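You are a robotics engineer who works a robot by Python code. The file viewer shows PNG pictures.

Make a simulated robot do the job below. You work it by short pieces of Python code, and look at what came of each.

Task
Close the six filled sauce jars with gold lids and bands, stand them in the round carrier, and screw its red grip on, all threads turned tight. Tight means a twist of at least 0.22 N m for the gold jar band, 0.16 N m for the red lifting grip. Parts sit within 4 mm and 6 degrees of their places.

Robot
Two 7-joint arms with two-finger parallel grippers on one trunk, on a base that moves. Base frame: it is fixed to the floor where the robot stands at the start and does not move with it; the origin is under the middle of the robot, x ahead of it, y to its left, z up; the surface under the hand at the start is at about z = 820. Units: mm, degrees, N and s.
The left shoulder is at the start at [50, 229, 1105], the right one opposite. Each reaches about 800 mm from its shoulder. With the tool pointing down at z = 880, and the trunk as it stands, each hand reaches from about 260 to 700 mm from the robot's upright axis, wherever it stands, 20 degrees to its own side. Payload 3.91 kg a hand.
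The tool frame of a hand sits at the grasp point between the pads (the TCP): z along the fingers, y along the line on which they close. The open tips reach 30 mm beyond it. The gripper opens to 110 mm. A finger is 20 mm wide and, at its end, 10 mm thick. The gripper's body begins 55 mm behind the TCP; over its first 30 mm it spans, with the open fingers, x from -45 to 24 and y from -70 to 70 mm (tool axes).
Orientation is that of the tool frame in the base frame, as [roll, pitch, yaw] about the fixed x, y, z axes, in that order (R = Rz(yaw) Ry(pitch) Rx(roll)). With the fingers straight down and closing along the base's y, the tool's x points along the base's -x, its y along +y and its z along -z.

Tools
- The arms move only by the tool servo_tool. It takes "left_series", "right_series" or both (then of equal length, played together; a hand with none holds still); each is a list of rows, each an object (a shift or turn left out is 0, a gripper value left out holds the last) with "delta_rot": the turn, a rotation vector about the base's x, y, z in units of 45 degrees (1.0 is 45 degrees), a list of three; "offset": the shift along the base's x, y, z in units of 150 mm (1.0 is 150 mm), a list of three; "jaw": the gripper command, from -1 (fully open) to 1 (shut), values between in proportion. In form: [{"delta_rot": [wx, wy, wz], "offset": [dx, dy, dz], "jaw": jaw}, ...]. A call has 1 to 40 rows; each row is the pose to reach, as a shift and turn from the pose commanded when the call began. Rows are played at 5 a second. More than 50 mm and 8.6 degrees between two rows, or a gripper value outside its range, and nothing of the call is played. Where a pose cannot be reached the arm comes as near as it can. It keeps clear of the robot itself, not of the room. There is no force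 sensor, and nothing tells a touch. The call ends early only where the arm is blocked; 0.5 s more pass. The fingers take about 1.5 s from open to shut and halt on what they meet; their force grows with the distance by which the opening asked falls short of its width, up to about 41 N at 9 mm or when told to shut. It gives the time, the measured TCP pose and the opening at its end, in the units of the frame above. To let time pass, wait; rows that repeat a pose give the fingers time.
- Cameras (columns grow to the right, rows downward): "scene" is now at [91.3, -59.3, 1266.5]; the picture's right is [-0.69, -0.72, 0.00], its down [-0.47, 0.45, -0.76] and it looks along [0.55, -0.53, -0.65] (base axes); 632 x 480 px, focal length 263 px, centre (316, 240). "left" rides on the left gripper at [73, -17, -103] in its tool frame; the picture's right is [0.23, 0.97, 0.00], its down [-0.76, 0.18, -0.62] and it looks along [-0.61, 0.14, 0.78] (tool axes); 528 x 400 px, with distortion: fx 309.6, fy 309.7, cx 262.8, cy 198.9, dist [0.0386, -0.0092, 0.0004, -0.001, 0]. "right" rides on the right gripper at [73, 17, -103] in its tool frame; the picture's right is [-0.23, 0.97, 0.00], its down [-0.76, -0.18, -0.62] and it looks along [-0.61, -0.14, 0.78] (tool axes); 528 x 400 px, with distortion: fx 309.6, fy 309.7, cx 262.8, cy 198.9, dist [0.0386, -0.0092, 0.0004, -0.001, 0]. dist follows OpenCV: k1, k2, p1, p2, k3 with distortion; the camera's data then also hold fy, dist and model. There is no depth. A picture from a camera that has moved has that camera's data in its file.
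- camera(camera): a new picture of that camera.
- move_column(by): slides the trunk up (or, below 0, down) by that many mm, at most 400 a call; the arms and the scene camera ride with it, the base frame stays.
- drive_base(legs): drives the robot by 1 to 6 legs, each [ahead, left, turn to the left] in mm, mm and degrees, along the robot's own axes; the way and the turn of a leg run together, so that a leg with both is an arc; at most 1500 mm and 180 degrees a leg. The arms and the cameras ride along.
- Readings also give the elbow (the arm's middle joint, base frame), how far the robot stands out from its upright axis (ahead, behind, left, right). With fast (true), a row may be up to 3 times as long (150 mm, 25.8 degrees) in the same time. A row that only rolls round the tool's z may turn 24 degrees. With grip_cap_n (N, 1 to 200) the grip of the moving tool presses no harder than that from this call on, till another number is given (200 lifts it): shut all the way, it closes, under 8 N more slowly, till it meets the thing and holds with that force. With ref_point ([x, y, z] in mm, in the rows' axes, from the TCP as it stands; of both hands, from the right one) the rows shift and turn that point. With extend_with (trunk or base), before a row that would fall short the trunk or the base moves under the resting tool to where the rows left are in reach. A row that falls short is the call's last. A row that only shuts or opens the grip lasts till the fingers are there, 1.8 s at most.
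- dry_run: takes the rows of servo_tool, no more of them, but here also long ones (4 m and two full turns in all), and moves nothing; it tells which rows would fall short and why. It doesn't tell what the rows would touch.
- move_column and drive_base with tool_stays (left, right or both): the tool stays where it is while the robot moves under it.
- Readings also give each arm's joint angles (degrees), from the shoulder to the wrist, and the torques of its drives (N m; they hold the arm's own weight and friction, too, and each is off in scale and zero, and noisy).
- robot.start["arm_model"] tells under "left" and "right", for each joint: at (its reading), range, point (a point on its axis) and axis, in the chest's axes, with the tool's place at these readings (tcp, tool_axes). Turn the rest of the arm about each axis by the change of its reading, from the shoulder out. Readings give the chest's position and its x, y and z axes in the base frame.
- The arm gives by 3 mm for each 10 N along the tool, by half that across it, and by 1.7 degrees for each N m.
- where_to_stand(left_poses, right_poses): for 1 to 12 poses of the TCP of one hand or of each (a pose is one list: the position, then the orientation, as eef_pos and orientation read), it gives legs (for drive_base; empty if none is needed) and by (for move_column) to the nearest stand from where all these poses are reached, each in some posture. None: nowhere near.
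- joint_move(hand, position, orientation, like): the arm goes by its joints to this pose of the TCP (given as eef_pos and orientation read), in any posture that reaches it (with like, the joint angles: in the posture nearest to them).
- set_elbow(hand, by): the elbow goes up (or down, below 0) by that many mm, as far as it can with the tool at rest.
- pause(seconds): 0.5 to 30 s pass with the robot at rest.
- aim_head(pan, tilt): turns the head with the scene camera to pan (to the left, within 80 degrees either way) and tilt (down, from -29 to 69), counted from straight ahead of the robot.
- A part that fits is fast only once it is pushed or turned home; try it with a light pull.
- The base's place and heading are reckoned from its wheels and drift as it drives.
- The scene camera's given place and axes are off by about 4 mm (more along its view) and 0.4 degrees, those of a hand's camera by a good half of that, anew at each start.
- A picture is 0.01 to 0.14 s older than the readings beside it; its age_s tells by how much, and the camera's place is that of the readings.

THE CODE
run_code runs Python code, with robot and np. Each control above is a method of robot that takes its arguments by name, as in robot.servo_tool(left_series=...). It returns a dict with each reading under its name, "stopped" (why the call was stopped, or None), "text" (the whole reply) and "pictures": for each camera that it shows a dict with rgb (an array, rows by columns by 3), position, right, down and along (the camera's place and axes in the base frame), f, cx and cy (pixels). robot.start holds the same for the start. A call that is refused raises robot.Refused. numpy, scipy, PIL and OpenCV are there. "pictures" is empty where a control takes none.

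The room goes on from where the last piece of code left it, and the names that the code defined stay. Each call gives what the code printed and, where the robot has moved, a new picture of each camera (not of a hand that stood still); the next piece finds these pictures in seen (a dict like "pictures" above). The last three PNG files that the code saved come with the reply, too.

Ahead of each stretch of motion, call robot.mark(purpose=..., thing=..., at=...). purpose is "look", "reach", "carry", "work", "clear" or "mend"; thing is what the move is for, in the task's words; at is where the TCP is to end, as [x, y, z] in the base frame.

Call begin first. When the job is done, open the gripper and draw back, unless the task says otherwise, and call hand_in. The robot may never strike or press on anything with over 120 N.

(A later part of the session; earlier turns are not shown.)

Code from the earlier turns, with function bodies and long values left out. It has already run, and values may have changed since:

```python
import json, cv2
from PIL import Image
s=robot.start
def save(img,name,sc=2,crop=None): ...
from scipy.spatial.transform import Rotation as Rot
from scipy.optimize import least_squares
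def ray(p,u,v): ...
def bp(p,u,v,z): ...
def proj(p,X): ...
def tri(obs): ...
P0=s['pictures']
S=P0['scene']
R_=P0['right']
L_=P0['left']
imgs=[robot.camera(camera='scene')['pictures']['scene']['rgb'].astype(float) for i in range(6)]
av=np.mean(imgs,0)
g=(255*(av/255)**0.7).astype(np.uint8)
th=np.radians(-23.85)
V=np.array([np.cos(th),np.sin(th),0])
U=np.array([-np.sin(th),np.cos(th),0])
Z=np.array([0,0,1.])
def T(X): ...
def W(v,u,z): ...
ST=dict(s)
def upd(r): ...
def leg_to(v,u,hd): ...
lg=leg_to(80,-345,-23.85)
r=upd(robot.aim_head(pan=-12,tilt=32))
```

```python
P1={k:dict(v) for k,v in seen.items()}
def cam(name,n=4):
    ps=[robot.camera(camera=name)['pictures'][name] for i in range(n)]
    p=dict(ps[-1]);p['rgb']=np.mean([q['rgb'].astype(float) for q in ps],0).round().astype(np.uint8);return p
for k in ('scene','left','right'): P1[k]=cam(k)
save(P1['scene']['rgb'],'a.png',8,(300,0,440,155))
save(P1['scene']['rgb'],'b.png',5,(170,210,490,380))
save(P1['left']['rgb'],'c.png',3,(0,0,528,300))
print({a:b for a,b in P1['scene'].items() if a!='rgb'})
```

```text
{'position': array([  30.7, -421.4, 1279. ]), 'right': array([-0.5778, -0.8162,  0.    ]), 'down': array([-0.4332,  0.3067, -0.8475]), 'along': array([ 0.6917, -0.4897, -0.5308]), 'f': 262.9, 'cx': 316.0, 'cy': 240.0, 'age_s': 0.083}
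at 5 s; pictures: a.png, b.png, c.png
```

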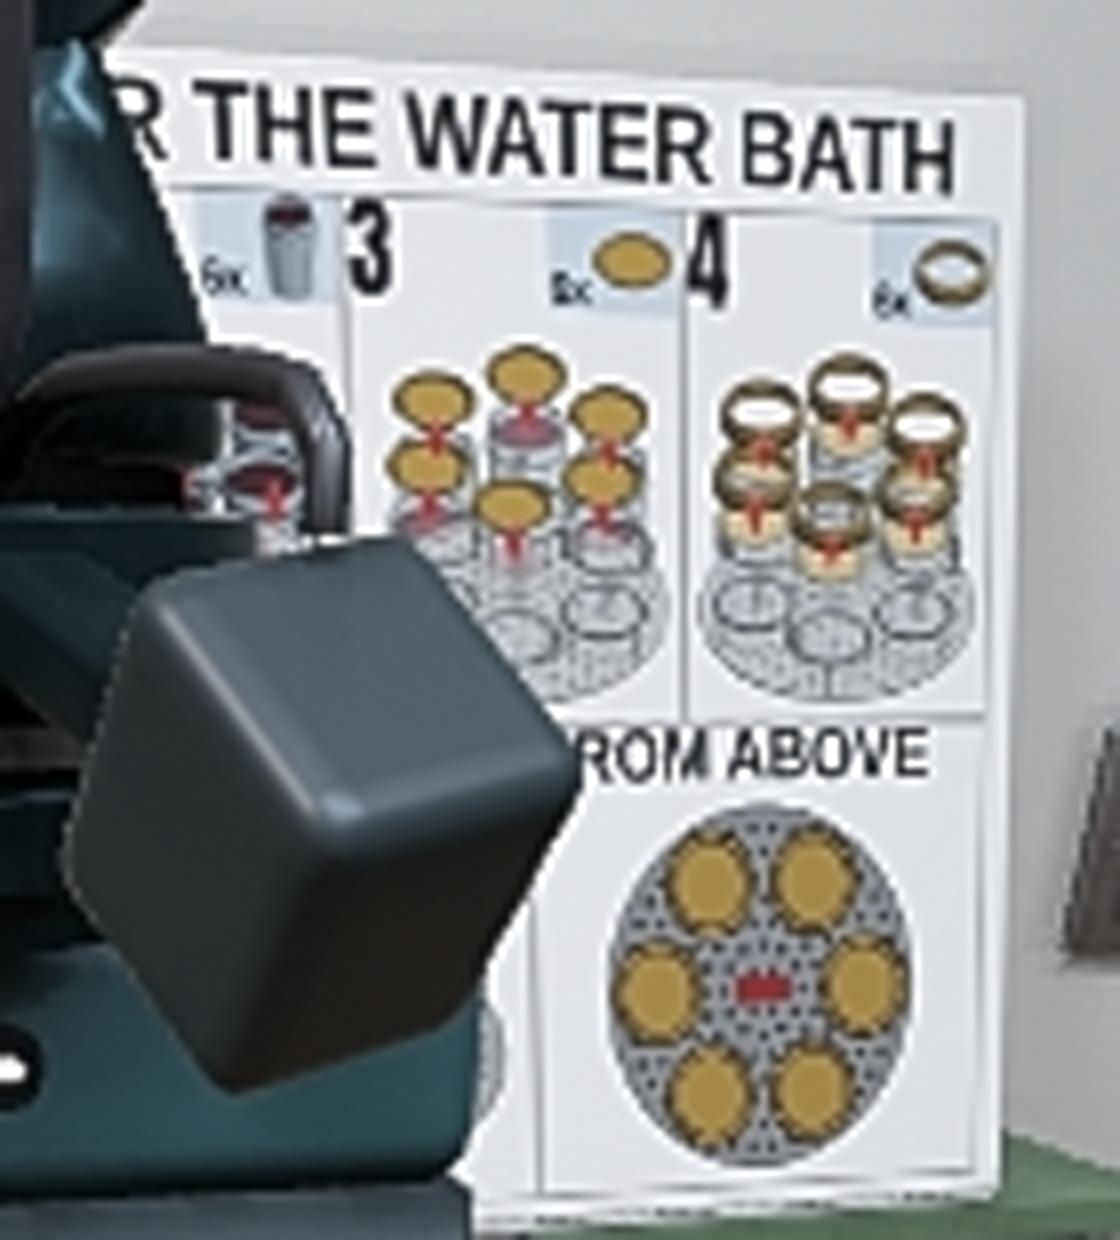

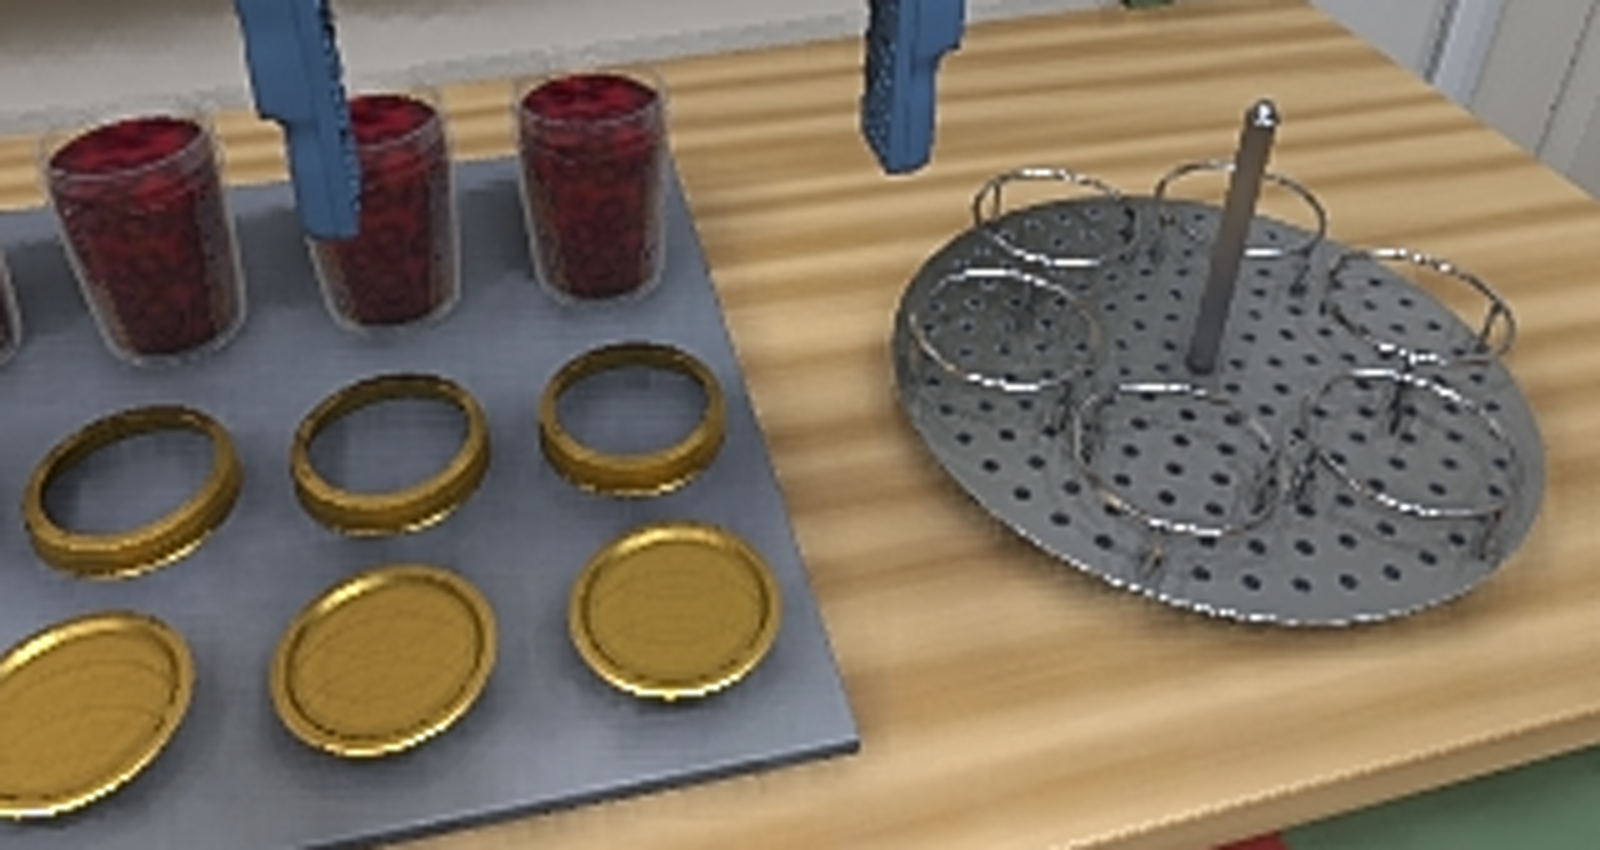

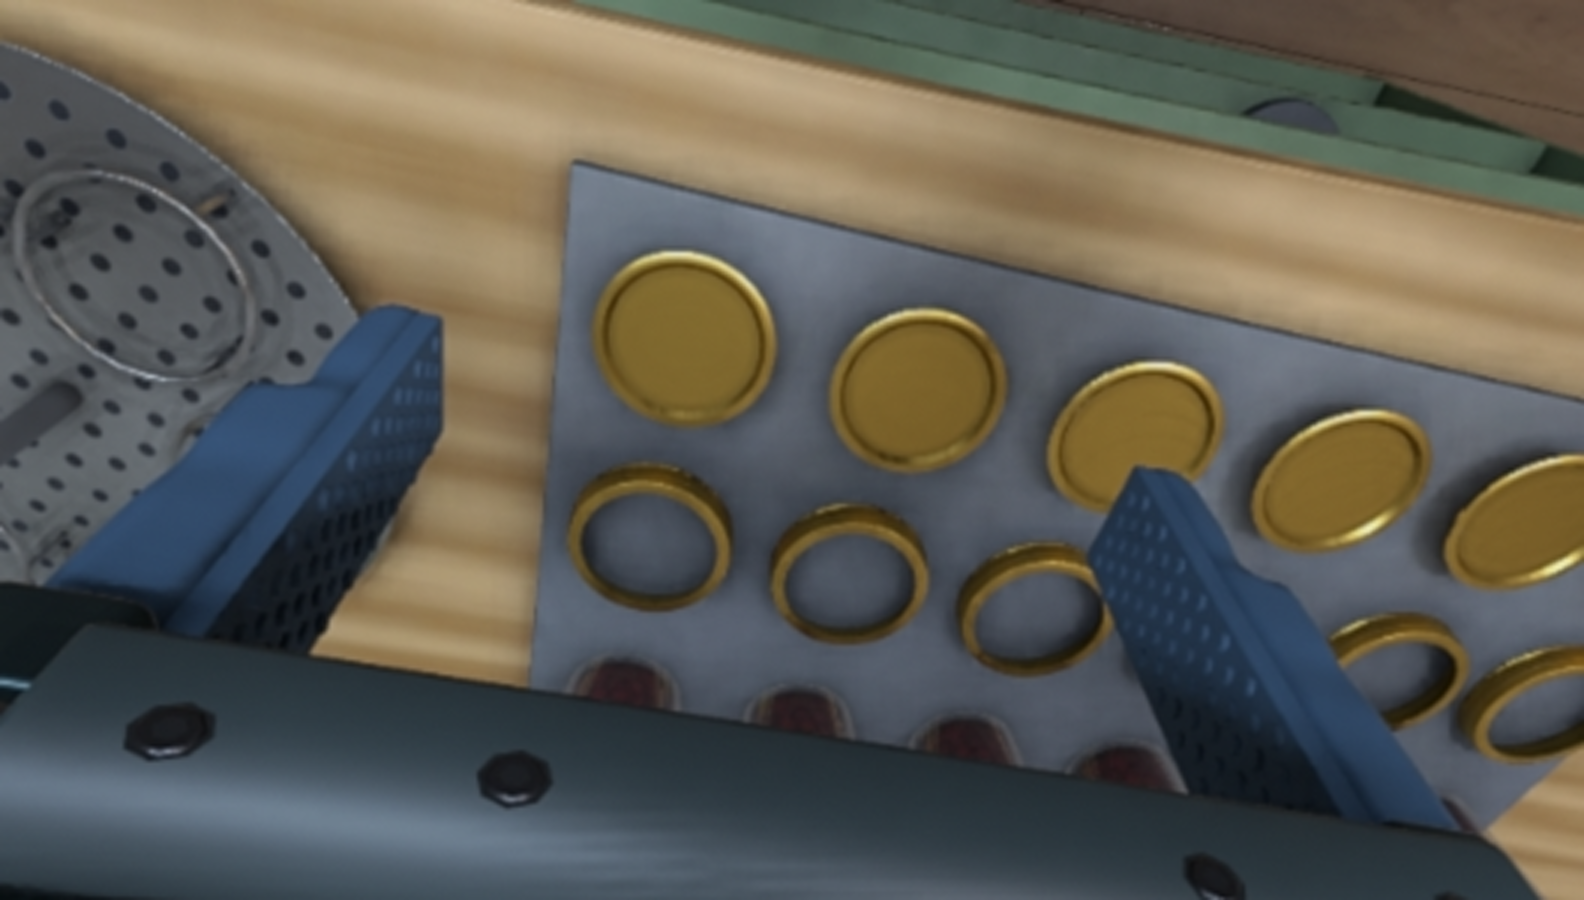

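```python
from scipy.ndimage import map_coordinates, gaussian_filter
def goldmap(p):
    im=p['rgb'].astype(float); return (im[...,0]+im[...,1])/2-im[...,2]
def circ(c,r,n=72,a0=0,a1=360):
    a=np.radians(np.linspace(a0,a1,n,endpoint=(a1-a0<360)));return np.array(c)+r*np.stack([np.cos(a),np.sin(a),0*a],1)
def edge_pts(p,c,r,m=None,w=4,n=72,sign=-1,minc=15):
    if m is None: m=goldmap(p)
    q=proj(p,circ(c,r,n));q2=proj(p,circ(c,r+0.5,n))
    tg=np.roll(q,-1,0)-np.roll(q,1,0);nr=np.stack([tg[:,1],-tg[:,0]],1);nr/=np.linalg.norm(nr,axis=1)[:,None]
    nr*=np.sign(((q2-q)*nr).sum(1))[:,None]
    ts=np.arange(-w,w+.01,.25);out=[]
    H,Wd=m.shape
    for a,b in zip(q,nr):
        pts=a+ts[:,None]*b
        if pts.min()<1 or pts[:,0].max()>Wd-2 or pts[:,1].max()>H-2: continue
        pr=map_coordinates(m,[pts[:,1],pts[:,0]],order=1)
        g=sign*np.gradient(gaussian_filter(pr,2.5),.25);i=g.argmax()
        if i<2 or i>len(ts)-3 or g[i]<minc: continue
        d=(g[i-1]-g[i+1])/(2*(g[i-1]-2*g[i]+g[i+1]))
        out.append(a+(ts[i]+.25*d)*b)
    return np.array(out).reshape(-1,2)
def rays(p,uv):
    uv=np.array(uv,float).reshape(-1,2)
    if p.get('dist') is not None:
        K=np.array([[p['f'],0,p['cx']],[0,p.get('fy',p['f']),p['cy']],[0,0,1]])
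        xy=cv2.undistortPoints(uv.reshape(-1,1,2),K,np.array(p['dist'],float))[:,0]
    else: xy=(uv-[p['cx'],p['cy']])/p['f']
    return np.array(p['along'])+xy[:,:1]*np.array(p['right'])+xy[:,1:]*np.array(p['down'])
def bps(p,uv,z):
    d=rays(p,uv);o=np.array(p['position']);return o+d*((z-o[2])/d[:,2])[:,None]
def fitc(p,uv,z,c0,r0,fixr=False):
    X=bps(p,uv,z)[:,:2]
    f=lambda x:np.linalg.norm(X-x[:2],axis=1)-(r0 if fixr else x[2])
    o=least_squares(f,[c0[0],c0[1],r0],loss='cauchy',f_scale=.5)
    return np.array([o.x[0],o.x[1],z]),o.x[2],np.median(np.abs(o.fun)),len(X)
def find_circle(p,c,r,ws=(7,4,2.5),**k):
    fixr=k.pop('fixr',False)
    for w in ws:
        uv=edge_pts(p,c,r,w=w,**k)
        if len(uv)<12: return None
        c,r1,e,n=fitc(p,uv,c[2],c,r,fixr or w>5)
        if not (fixr or w>5): r=r1
    return c,r,e,uv
OBS=[]
for nm,PP in (('P0',P0),('P1',P1)):
  for k in ('scene','left','right'):
    for i in range(6):
        res=find_circle(PP[k],W(530,143-110*i,852),41)
        if res is None or len(res[3])<40: continue
        print(nm,k,i+1,T(res[0]),round(res[1],2),round(res[2],2),len(res[3]))
        if res[2]<0.6: OBS.append((nm,k,i,res[3]))
```

```text
P0 scene 1 [538.8 145.  852. ] 41.98 0.37 72
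P0 scene 2 [539.1  33.2 852. ] 42.0 0.31 72
P0 scene 3 [539.2 -78.3 852. ] 41.92 0.15 72
P0 scene 4 [ 539.1 -189.8  852. ] 41.78 0.27 72
P0 scene 5 [ 539.4 -301.5  852. ] 41.85 0.36 72
P0 scene 6 [ 538.5 -411.6  852. ] 41.39 0.37 59
P0 left 1 [532.6 148.1 852. ] 41.33 0.16 72
P0 left 2 [532.9  37.7 852. ] 41.48 0.2 50
P0 left 3 [533.6 -72.6 852. ] 41.53 0.19 72
P0 right 3 [535.  -78.6 852. ] 41.2 0.11 72
P0 right 4 [ 535.4 -188.6  852. ] 41.1 0.1 72
P0 right 5 [ 535.8 -298.4  852. ] 41.18 0.09 72
P0 right 6 [ 536.1 -408.1  852. ] 41.11 0.14 72
P1 scene 2 [538.3  28.1 852. ] 42.04 0.31 72
P1 scene 3 [539.1 -83.8 852. ] 41.89 0.39 72
P1 scene 4 [ 539.8 -195.9  852. ] 41.79 0.24 72
P1 scene 5 [ 540.8 -307.7  852. ] 42.03 0.31 72
P1 scene 6 [ 541.4 -419.4  852. ] 41.86 0.19 72
P1 left 2 [532.3  23.9 852. ] 41.59 0.22 46
P1 left 3 [534.  -86.3 852. ] 41.31 0.16 72
P1 left 4 [ 535.3 -196.5  852. ] 41.38 0.13 60
P1 left 5 [ 536.7 -306.7  852. ] 41.5 0.13 72
P1 left 6 [ 538.  -417.2  852. ] 41.43 0.11 72
at 5 s; pictures: none, as the robot has not moved
```

```python
def Rm(o): return Rot.from_euler('xyz',o,degrees=True).as_matrix()
def overlay(p,curves,name,sc=4,crop=None,gam=0.8):
    img=(255*(p['rgb']/255.)**gam).astype(np.uint8)
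    x0,y0,x1,y1=crop if crop else (0,0,img.shape[1],img.shape[0])
    im=cv2.resize(np.ascontiguousarray(img[y0:y1,x0:x1]),None,fx=sc,fy=sc,interpolation=cv2.INTER_CUBIC)
    cols=[(0,255,0),(0,255,255),(255,0,255),(255,255,0),(255,80,0),(0,100,255)]
    for j,c in enumerate(curves):
        q=(proj(p,c)-[x0,y0]+.5)*sc-.5
        for a in q:
            if np.all(np.abs(a)<5000): cv2.circle(im,(int(round(a[0])),int(round(a[1]))),1,cols[j%6],-1)
    Image.fromarray(im).save(name)
def toolpts(pos,ori,pts): return np.array(pos)+np.array(pts)@Rm(ori).T
def rect(x0,x1,y0,y1,z,n=25):
    t=np.linspace(0,1,n);c=[(x0,y0),(x1,y0),(x1,y1),(x0,y1),(x0,y0)]
    return np.array([[a[0]+(b[0]-a[0])*k,a[1]+(b[1]-a[1])*k,z] for a,b in zip(c,c[1:]) for k in t])
def hcurves(pos,ori): return [toolpts(pos,ori,c) for c in (rect(-45,24,-70,70,-55),rect(-45,24,-60,60,-100),circ([0,0,-125],42),circ([0,0,-190],45),rect(-10,10,-65,65,30))]
overlay(S,hcurves(s['right_eef_pos'],s['right_orientation']),'a.png',5,(290,0,460,210))
overlay(P1['scene'],hcurves(ST['right_eef_pos'],ST['right_orientation']),'b.png',4,(480,20,632,290))
cs=[]
for i in range(3,6):
    c=W(790,134-110*i,840);cs+= [circ(c,41,40),circ(c+Z*115,41,40)]
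    c=W(655,134-110*i,840);cs+= [circ(c,43,40),circ(c+Z*17,43,40)]
overlay(P1['scene'],cs,'c.png',9,(165,215,335,335))
```

```text
at 5 s; pictures: a.png, b.png, c.png
```

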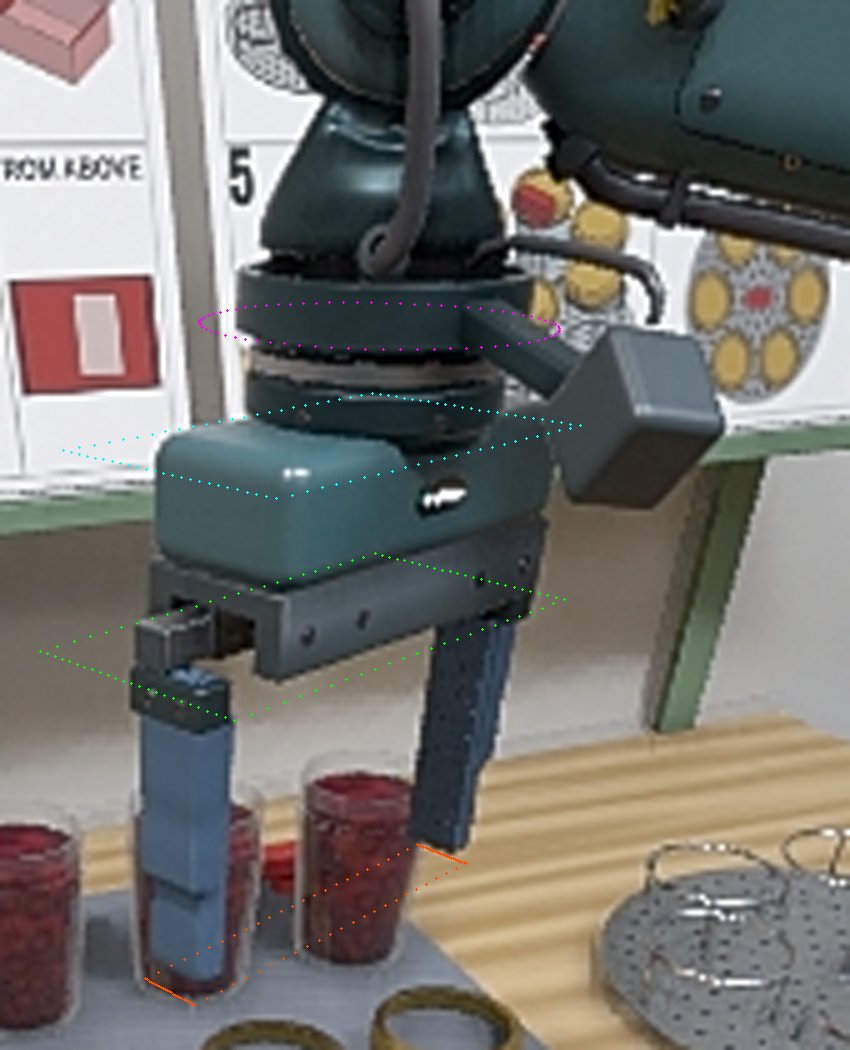

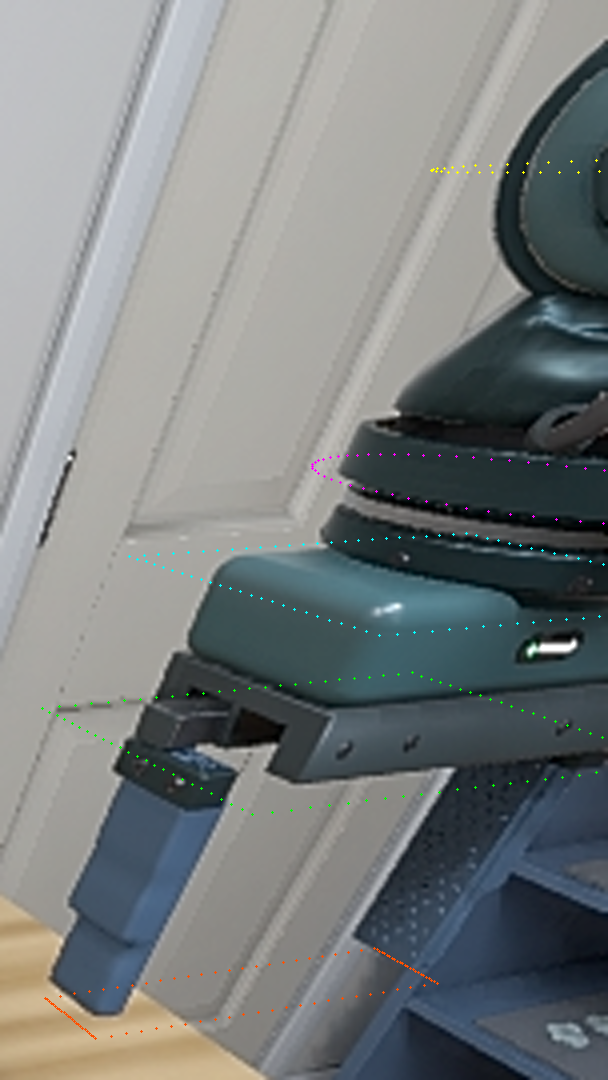

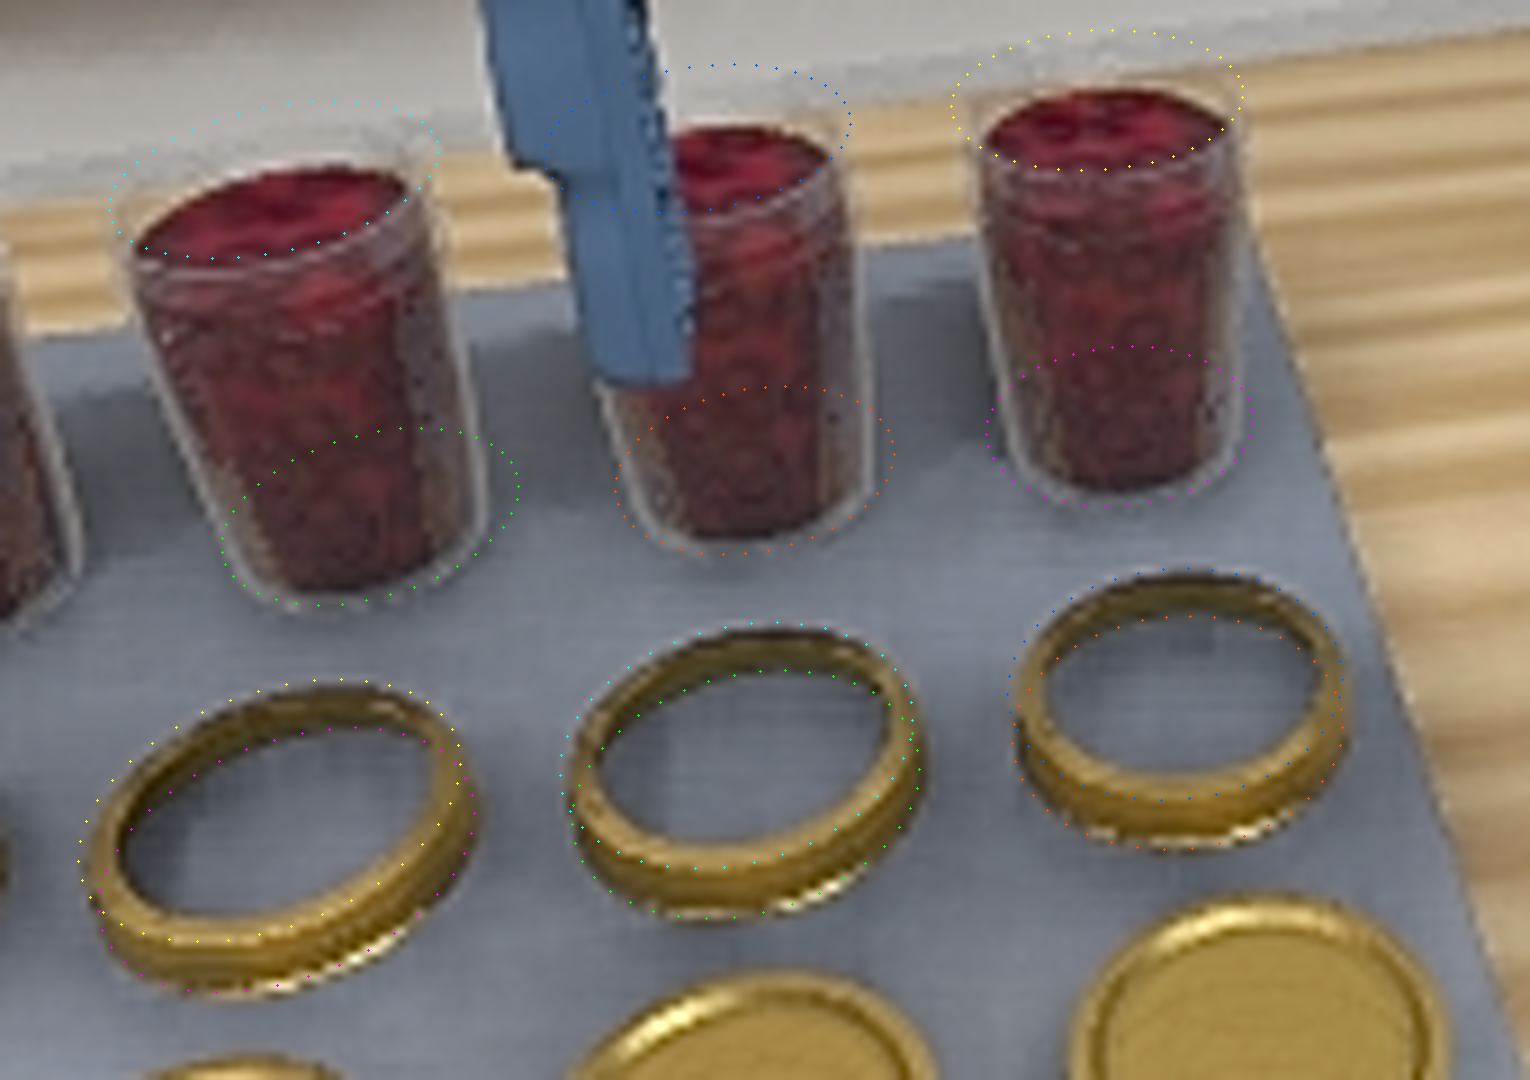

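```python
AM=s['arm_model']
def fk(hand,q,allp=False):
    m=AM[hand];R=np.eye(3);t=np.zeros(3);pts=[]
    for i in range(7):
        pts.append(R@np.array(m['point'][i])+t)
        ax=np.array(m['axis'][i]);ax=ax/np.linalg.norm(ax)
        Ri=Rot.from_rotvec(ax*np.radians(q[i]-m['at'][i])).as_matrix();p=np.array(m['point'][i])
        t=R@(p-Ri@p)+t;R=R@Ri
    pos=R@np.array(m['tcp'])+t;Rt=R@np.array(m['tool_axes']).T
    return (pos,Rt,pts) if allp else (pos,Rt)
def chest(): return np.array(ST['chest position']),np.array(ST['chest axes']).T
def ik(hand,pos,R,q0,ch=None,w=0.02):
    cp,cR=ch if ch else chest();pl=cR.T@(np.array(pos)-cp);Rl=cR.T@R
    rg=np.array(AM[hand]['range'])
    def f(q):
        p,Rt=fk(hand,q);return np.r_[p-pl,Rot.from_matrix(Rt@Rl.T).as_rotvec()*300,w*(q-q0)]
    o=least_squares(f,np.clip(q0,rg[:,0]+1,rg[:,1]-1),bounds=(rg[:,0],rg[:,1]))
    return o.x,np.linalg.norm(o.fun[:6])
def Rdown(yaw=0):   # yaw 0: camera towards the robot, fingers close along the row; + is counter-clockwise from above
    return Rot.from_euler('z',yaw,degrees=True).as_matrix()@np.stack([-V,U,-Z],1)
def Rside(yaw=0,pitch=0):  # fingers level along +V, camera on top
    R=np.stack([Z,-U,V],1)
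    return Rot.from_euler('z',yaw,degrees=True).as_matrix()@Rot.from_rotvec(U*np.radians(pitch)).as_matrix()@R
def pose(h): return np.array(ST[h+'_eef_pos'],float),Rm(ST[h+'_orientation'])
def eul(R): return Rot.from_matrix(R).as_euler('xyz',degrees=True).tolist()
rng=np.random.default_rng(0)
rg=np.array(AM['left']['range'])
cp,cR=chest()
for tgt,R in ((W(780,-417,912),Rside()),(W(560,-220,960),Rside()),(W(522,-524,912),Rside(-35))):
    print('---',T(tgt))
    seenq=[]
    for k in range(14):
        q,e=ik('left',tgt,R,rng.uniform(rg[:,0],rg[:,1]),w=0.002)
        if e<1:
            el=T(cp+cR@fk('left',q,True)[2][3]); print(q.round(0),el)
```

```text
--- [ 780. -417.  912.]
[  89.  -20. -147.   45.   18.  -58.  -45.] [ 415.7 -239.9 1081.3]
[ 44. -23. -25.  45. -82. -33. -96.] [ 338.1 -252.9  914.6]
[ 44. -23. -25.  45. -82. -33. -96.] [ 338.1 -252.9  914.6]
[ 44. -23. -25.  45. -82. -33. -96.] [ 338.1 -252.9  914.6]
[ 44. -23. -25.  45. -82. -33. -96.] [ 338.1 -252.9  914.6]
[ 44. -23. -25.  45. -82. -33. -96.] [ 338.1 -252.9  914.6]
[ 44. -23. -25.  45.  98.  33.  84.] [ 338.1 -252.9  914.6]
[ 68.  -9. -91.  45. -27. -56. -73.] [ 408.9 -189.7  989.2]
--- [ 560. -220.  960.]
[ -9. -23. -10. 129. -12. -32. 166.] [ 105.1 -250.7  821. ]
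[   9.   20.  -35.  129.  -39.  -56. -130.] [187.6 -29.5 815.6]
[ -9. -23. -10. 129. -12. -32. 166.] [ 105.1 -250.7  821. ]
[  5.  15. -31. 129. 142.  52.  44.] [171.8 -54.9 805.5]
[  -5.   -7.  -18.  129.  -27.  -38. -167.] [ 121.6 -171.8  797.5]
[ -8. -19. -12. 129. 164.  33.  -7.] [ 107.7 -232.7  813.6]
[ -8. -20. -12. 129. -15. -33. 172.] [ 107.3 -235.1  814.5]
--- [ 522. -524.  912.]
[ -4. -23. -39. 100. -13. -21. 172.] [ 126.5 -257.   823. ]
[ 33.   3. -73. 100. 139.  46.  68.] [ 299.5 -129.4  846. ]
[ 17.  -5. -58. 100. 141.  34.  46.] [ 226.4 -167.9  813.1]
[ 46.   5. -85. 100. 141.  55.  81.] [ 350.5 -115.6  888.6]
[ 34.   3. -74. 100. 139.  47.  69.] [ 305.6 -127.1  850.1]
[   1.  -18.  -43.  100.  -22.  -23. -172.] [ 146.4 -234.8  814.3]
[  69.    3. -107.  100.  -30.  -69.  -76.] [ 414.5 -127.4  985.5]
at 5 s; pictures: none, as the robot has not moved
```

```python
from scipy.ndimage import gaussian_filter1d
CMD={}
def jaw(op): return float(np.clip(1-2*op/110.,-1,1))
def build(start,wps,v=40,w=8,sig=0.6):
    """wps: dicts p,R,op,v,w,n(min rows). returns function of time in rows, and total"""
    p0,R0=start;dt=0.05
    Ps=[p0];Q=[Rot.from_matrix(R0).as_quat()];J=[None];p,R=p0,R0
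    for wp in wps:
        p1=np.array(wp.get('p',p),float);R1=wp.get('R',R)
        rv=Rot.from_matrix(R1@R.T).as_rotvec()
        if 'spin' in wp: rv=Z*np.radians(wp['spin']);R1=Rot.from_rotvec(rv).as_matrix()@R
        n=max(np.linalg.norm(p1-p)/wp.get('v',v),np.degrees(np.linalg.norm(rv))/wp.get('w',w),wp.get('n',0.1))
        k=max(1,int(np.ceil(n/dt)))
        for i in range(1,k+1):
            Ps.append(p+(p1-p)*i/k);q=(Rot.from_rotvec(rv*i/k)*Rot.from_matrix(R)).as_quat()
            Q.append(q if q@Q[-1]>0 else -q);J.append(wp.get('op',None))
        p,R=p1,R1
    pad=int(1.6*sig/dt)
    Ps=np.array([Ps[0]]*pad+Ps+[Ps[-1]]*pad);Q=np.array([Q[0]]*pad+Q+[Q[-1]]*pad);J=[J[1]]*(pad+1)+J[1:]+[J[-1]]*pad
    if sig>0:
        Pf=gaussian_filter1d(Ps,sig/dt,axis=0,mode='nearest');Qf=gaussian_filter1d(Q,sig/dt,axis=0,mode='nearest')
        Pf[-1]=Ps[-1];Qf[-1]=Q[-1]
    else: Pf,Qf=Ps,Q
    return Pf,Qf,J,(len(Pf)-1)*dt,(p,R)
def sample(start,b,N):
    Pf,Qf,J,tot,_=b;rows=[];p0,R0=start;prev=np.zeros(3)
    for i in range(1,N+1):
        k=int(round(i/N*(len(Pf)-1)))
        rv=(Rot.from_quat(Qf[k])*Rot.from_matrix(R0).inv()).as_rotvec();a=np.linalg.norm(rv)
        if a>1e-6:
            c=[rv,rv*(a-2*np.pi)/a,rv*(a+2*np.pi)/a];rv=min(c,key=lambda x:np.linalg.norm(x-prev))
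        prev=rv
        row={'offset':((Pf[k]-p0)/150).tolist(),'delta_rot':(np.degrees(rv)/45).tolist()}
        if J[k] is not None: row['jaw']=jaw(J[k])
        rows.append(row)
    return rows
LOG=[]
def go(left=None,right=None,dry=False,cmd=(),show=True,sig=0.6,**kw):
    B={};S0={}
    for h,w in (('left',left),('right',right)):
        if w is None: continue
        S0[h]=CMD[h] if h in cmd else pose(h);B[h]=build(S0[h],w,sig=sig)
    N=int(np.ceil(max(b[3] for b in B.values())-1e-6))
    args={h+'_series':sample(S0[h],B[h],N) for h in B}
    if dry:
        r=robot.dry_run(**args);print(N,r['text']);return r
    r=upd(robot.servo_tool(**args,**kw));LOG.append(r)
    for h in B: CMD[h]=B[h][4]
    if show or r['stopped']:
        print('rows',N,'t',r['clock'],'stopped',r['stopped'])
        for h in B: rep(h,B[h][4])
    if r['stopped']: raise RuntimeError(r['text'])
    return r
def rep(h,tg=None):
    p,R=pose(h);e=''
    if tg is not None: e=f"err {T(p-tg[0])} rot {np.degrees(Rot.from_matrix(R@tg[1].T).as_rotvec()).round(1)}"
    print(h,T(p),e,'open',ST[h+'_opening'],'q',ST[h+'_joint angles'],'elbow',T(ST[h+'_elbow']),'tq',ST[h+'_joint torques'])
rep('left');rep('right')
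r=go(right=[dict(p=W(520,-600,1040),R=Rdown(0),op=96),dict(p=W(538,-417,950),R=Rdown(0))],dry=True);print(r.keys())
cp,cR=chest()
for like in ([70,5,-95,100,-30,-60,-85],[80,20,-95,110,-30,-60,-85]):
    q,e=ik('left',W(600,-230,1000),Rside(-20),np.array(like,float));print(q.round(0),e,T(cp+cR@fk('left',q,True)[2][3]))
    q0=np.array(ST['left_joint angles'])
    for t in np.linspace(0,1,6):
        p,R,pts=fk('left',q0+(q-q0)*t,True);print('   ',T(cp+cR@p),T(cp+cR@pts[5]))
```

```text
left [ 429.3 -394.2 1150.8]  open 109.9 q [111.7, 4.5, -70.2, 87.5, -67.7, 110.9, -89.0] elbow [ 411.4 -115.9 1226. ] tq [12.15, 1.51, 6.42, -1.23, -0.06, -0.06, 0.15]
right [ 404.1 -709.4 1099.6]  open 109.7 q [-2.7, 110.8, 28.0, 117.2, -59.6, 101.0, -144.1] elbow [ 159.6 -870.6 1224.6] tq [5.83, 8.18, 4.9, -2.81, -0.12, 0.03, 0.21]
12 right hand would fall short: row 10, 11, 12 (row 10: joint 1, 2 at its end (1 is at the shoulder); short by 26.0 mm and 0.0 degrees; another posture of the arm reaches the last pose; with extend_with the robot looks for a place from which the rows are in reach)
dict_keys(['stopped', 'text', 'right hand would fall short', 'pictures'])
[ 73.  53. -93. 126. -24. -53. -81.] 0.006360021520212937 [ 316.7  113.2 1045.3]
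    [ 430.  -395.3 1150.2] [ 430.2 -395.1 1340.2]
    [ 428.8 -441.5 1115.6] [ 468.8 -347.4 1275.8]
    [ 447.8 -463.7 1116.8] [ 488.4 -299.2 1203. ]
    [ 503.3 -440.7 1118.4] [ 486.7 -251.7 1128.1]
    [ 572.  -360.6 1082. ] [ 463.6 -206.3 1058.3]
    [ 600. -230. 1000.] [ 421.5 -165.  1000. ]
[ 77.  53. -97. 126. -24. -54. -78.] 0.004300548836037906 [ 320.6  112.6 1056.7]
    [ 430.  -395.3 1150.2] [ 430.2 -395.1 1340.2]
    [ 430.  -441.3 1114.1] [ 467.8 -348.9 1275.8]
    [ 449.3 -464.  1112.7] [ 487.4 -301.3 1203.2]
    [ 503.9 -442.  1113. ] [ 486.1 -253.5 1128.5]
    [ 571.8 -362.1 1078.3] [ 463.4 -207.3 1058.6]
    [ 600. -230. 1000.] [ 421.5 -165.  1000. ]
at 5 s; pictures: scene
```

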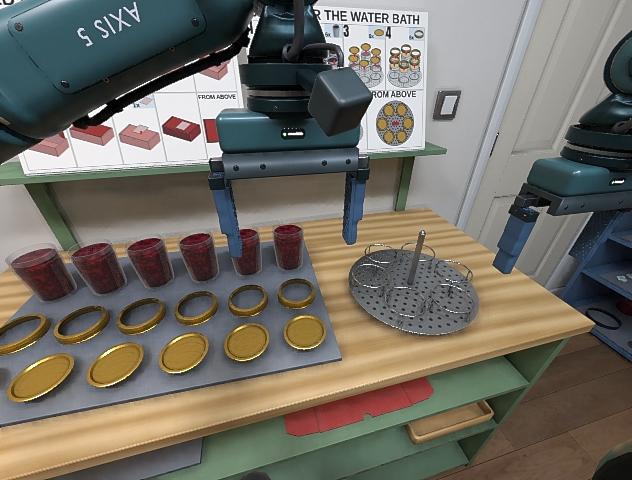

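```python
def scan(hand,tgt,R,n=30,ch=None):
    rg=np.array(AM[hand]['range']);cp,cR=ch if ch else chest();out=[]
    for k in range(n):
        q,e=ik(hand,tgt,R,rng.uniform(rg[:,0],rg[:,1]),w=0.002,ch=ch)
        if e<1: out.append((tuple(T(cp+cR@fk(hand,q,True)[2][3]).round(0)),tuple(q.round(0))))
    for el,q in sorted(set(out),key=lambda a:a[0][2]): print('  ',np.array(q),np.array(el))
for tgt in (W(538,-417,878),W(530,-530,975),W(655,-307,870)):
    print(T(tgt));scan('right',tgt,Rdown(0),20)
```

```text
[ 538. -417.  878.]
   [  57.   16.  -54.   95.   58. -115.   62.] [ 393. -653.  951.]
   [  66.   21.  -66.   95. -112.  106. -113.] [ 407. -677.  993.]
   [  98.   23. -107.   95.  -83.   75. -109.] [ 424. -685. 1142.]
   [ 103.   22. -113.   95.  101.  -71.   70.] [ 423. -678. 1162.]
   [ 103.   22. -113.   95.  101.  -71.   70.] [ 423. -678. 1164.]
   [ 117.   13. -132.   95.  118.  -56.   64.] [ 412. -637. 1229.]
   [ 126.    2. -147.   95.  -41.   44. -128.] [ 393. -582. 1273.]
[ 530. -530.  975.]
   [  73.   38.  -56.  104.   82. -115.   61.] [ 381. -760. 1041.]
   [ 99.  44. -90. 104.  98. -94.  61.] [ 369. -783. 1141.]
   [ 114.   42. -110.  104.  -74.   83. -121.] [ 359. -775. 1198.]
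   [ -48.  147.   45.  104.  -59.   67. -128.] [ 343. -739. 1273.]
   [-48. 147.  46. 104. 121. -67.  52.] [ 343. -739. 1273.]
   [ 139.   25. -146.  104.  -48.   59. -135.] [ 333. -705. 1309.]
[ 655. -307.  870.]
   [  66.  -23.  -18.   36.    8. -104.   30.] [ 398. -454. 1009.]
   [  70.  -17.  -38.   36.   30. -101.   37.] [ 411. -478. 1018.]
   [  80.  -10.  -74.   36. -110.   92. -135.] [ 429. -506. 1057.]
   [  90.  -10. -106.   36.  103.  -81.   46.] [ 433. -505. 1101.]
   [  91.  -11. -107.   36.  104.  -81.   45.] [ 433. -505. 1103.]
   [  91.  -11. -108.   36.  -75.   81. -135.] [ 433. -505. 1104.]
   [ 100.  -16. -139.   36.  -40.   72. -140.] [ 423. -481. 1140.]
   [ 102.  -18. -147.   36.  -31.   70. -143.] [ 419. -472. 1147.]
at 5 s; pictures: none, as the robot has not moved
```

```python
cp,cR=chest()
qr,e=ik('right',W(538,-417,985),Rdown(0),np.array([100,30,-100,100,-80,85,-115.]));print(qr.round(0),e)
q0=np.array(ST['right_joint angles'])
for t in np.linspace(0,1,8):
    p,R,pts=fk('right',q0+(qr-q0)*t,True);print('   ',T(cp+cR@p),T(cp+cR@pts[5]),T(cp+cR@pts[3]))
robot.mark(purpose='reach',thing='filled sauce jar',at=W(600,-230,1000).tolist())
r=upd(robot.joint_move(hand='left',position=W(600,-230,1000).tolist(),orientation=eul(Rside(-20)),like=[77,53,-97,126,-24,-54,-78]))
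print(r['stopped'],r['clock']);rep('left',(W(600,-230,1000),Rside(-20)))
```

```text
[ 105.   24.  -97.   94.  -76.   89. -110.] 0.001358772277010861
    [ 404.2 -710.1 1099.8] [ 404.1 -710.1 1289.8] [ 158.7 -870.3 1222.6]
    [ 413.7 -735.9 1066.1] [ 406.6 -777.6 1251.3] [ 144.1 -890.1 1157. ]
    [ 437.9 -722.3 1026. ] [ 430.2 -800.5 1199. ] [ 164.4 -892.9 1093.2]
    [ 471.8 -671.2  996.1] [ 473.8 -772.9 1156.6] [ 213.9 -878.5 1048.3]
    [ 502.  -595.2  983.5] [ 520.2 -701.6 1139.8] [ 279.9 -848.3 1034.3]
    [ 518.8 -514.1  982.3] [ 549.4 -603.7 1147. ] [ 345.5 -804.8 1055.3]
    [ 525.7 -449.5  982.8] [ 552.5 -501.8 1163.5] [ 394.4 -751.2 1106.8]
    [ 538. -417.  985.] [ 538.  -416.9 1175. ] [ 414.8 -691.2 1177.6]
solution.py:74: UserWarning: Gimbal lock detected. Setting third angle to zero since it is not possible to uniquely determine all angles.
None 9.2
left [ 599.8 -229.2  999.5] err [-0.2  0.8 -0.5] rot [-0.1  0.3 -0.1] open 109.9 q [73.3, 53.6, -93.3, 125.7, -23.5, -53.5, -80.4] elbow [ 315.4  113.2 1047.8] tq [11.07, 1.32, 7.11, 2.48, -0.83, -0.09, 0.09]
at 9 s; pictures: scene, left
```

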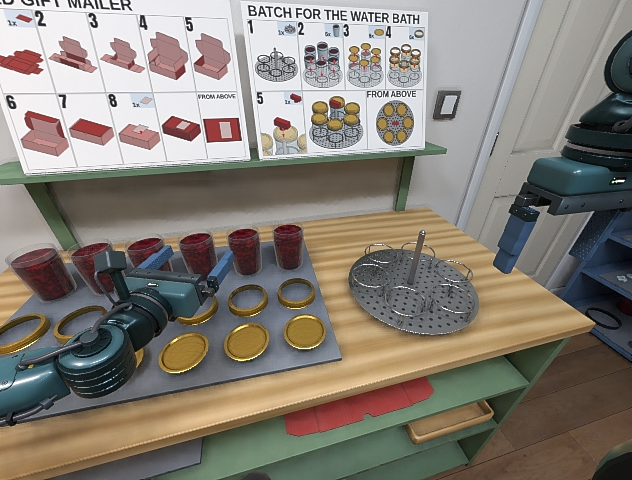

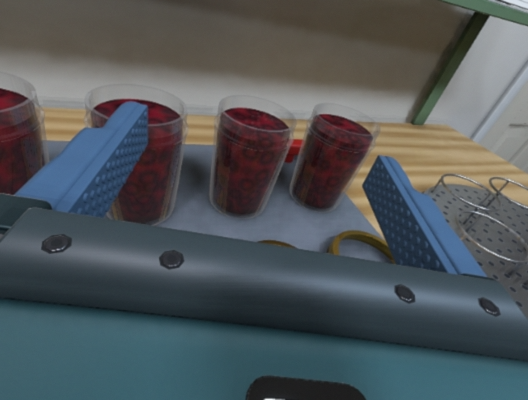

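```python
import warnings;warnings.filterwarnings('ignore')
P2={'left':cam('left'),'scene':cam('scene')}
robot.mark(purpose='reach',thing='gold lid',at=W(538,-417,878).tolist())
r=upd(robot.joint_move(hand='right',position=W(538,-417,965).tolist(),orientation=eul(Rdown(0)),like=[102,24,-100,94,-78,85,-110]))
print(r['stopped'],r['clock']);rep('right',(W(538,-417,965),Rdown(0)))
P2['right']=cam('right')
save(P2['scene']['rgb'],'a.png',7,(240,0,435,160))
save(P2['left']['rgb'],'b.png',4,(70,70,400,270))
save(P2['right']['rgb'],'c.png',3,(0,0,528,300))
```

```text
None 13.2
right [ 538.9 -415.7  965.2] err [0.9 1.3 0.2] rot [ 0.1 -0.1 -0. ] open 109.7 q [102.1, 24.7, -96.8, 95.2, -79.2, 87.2, -109.7] elbow [ 419.5 -690.9 1167.7] tq [14.2, 0.28, 6.02, -1.47, -0.08, 0.1, 0.21]
at 13 s; pictures: scene, right, left, a.png, b.png, c.png
```

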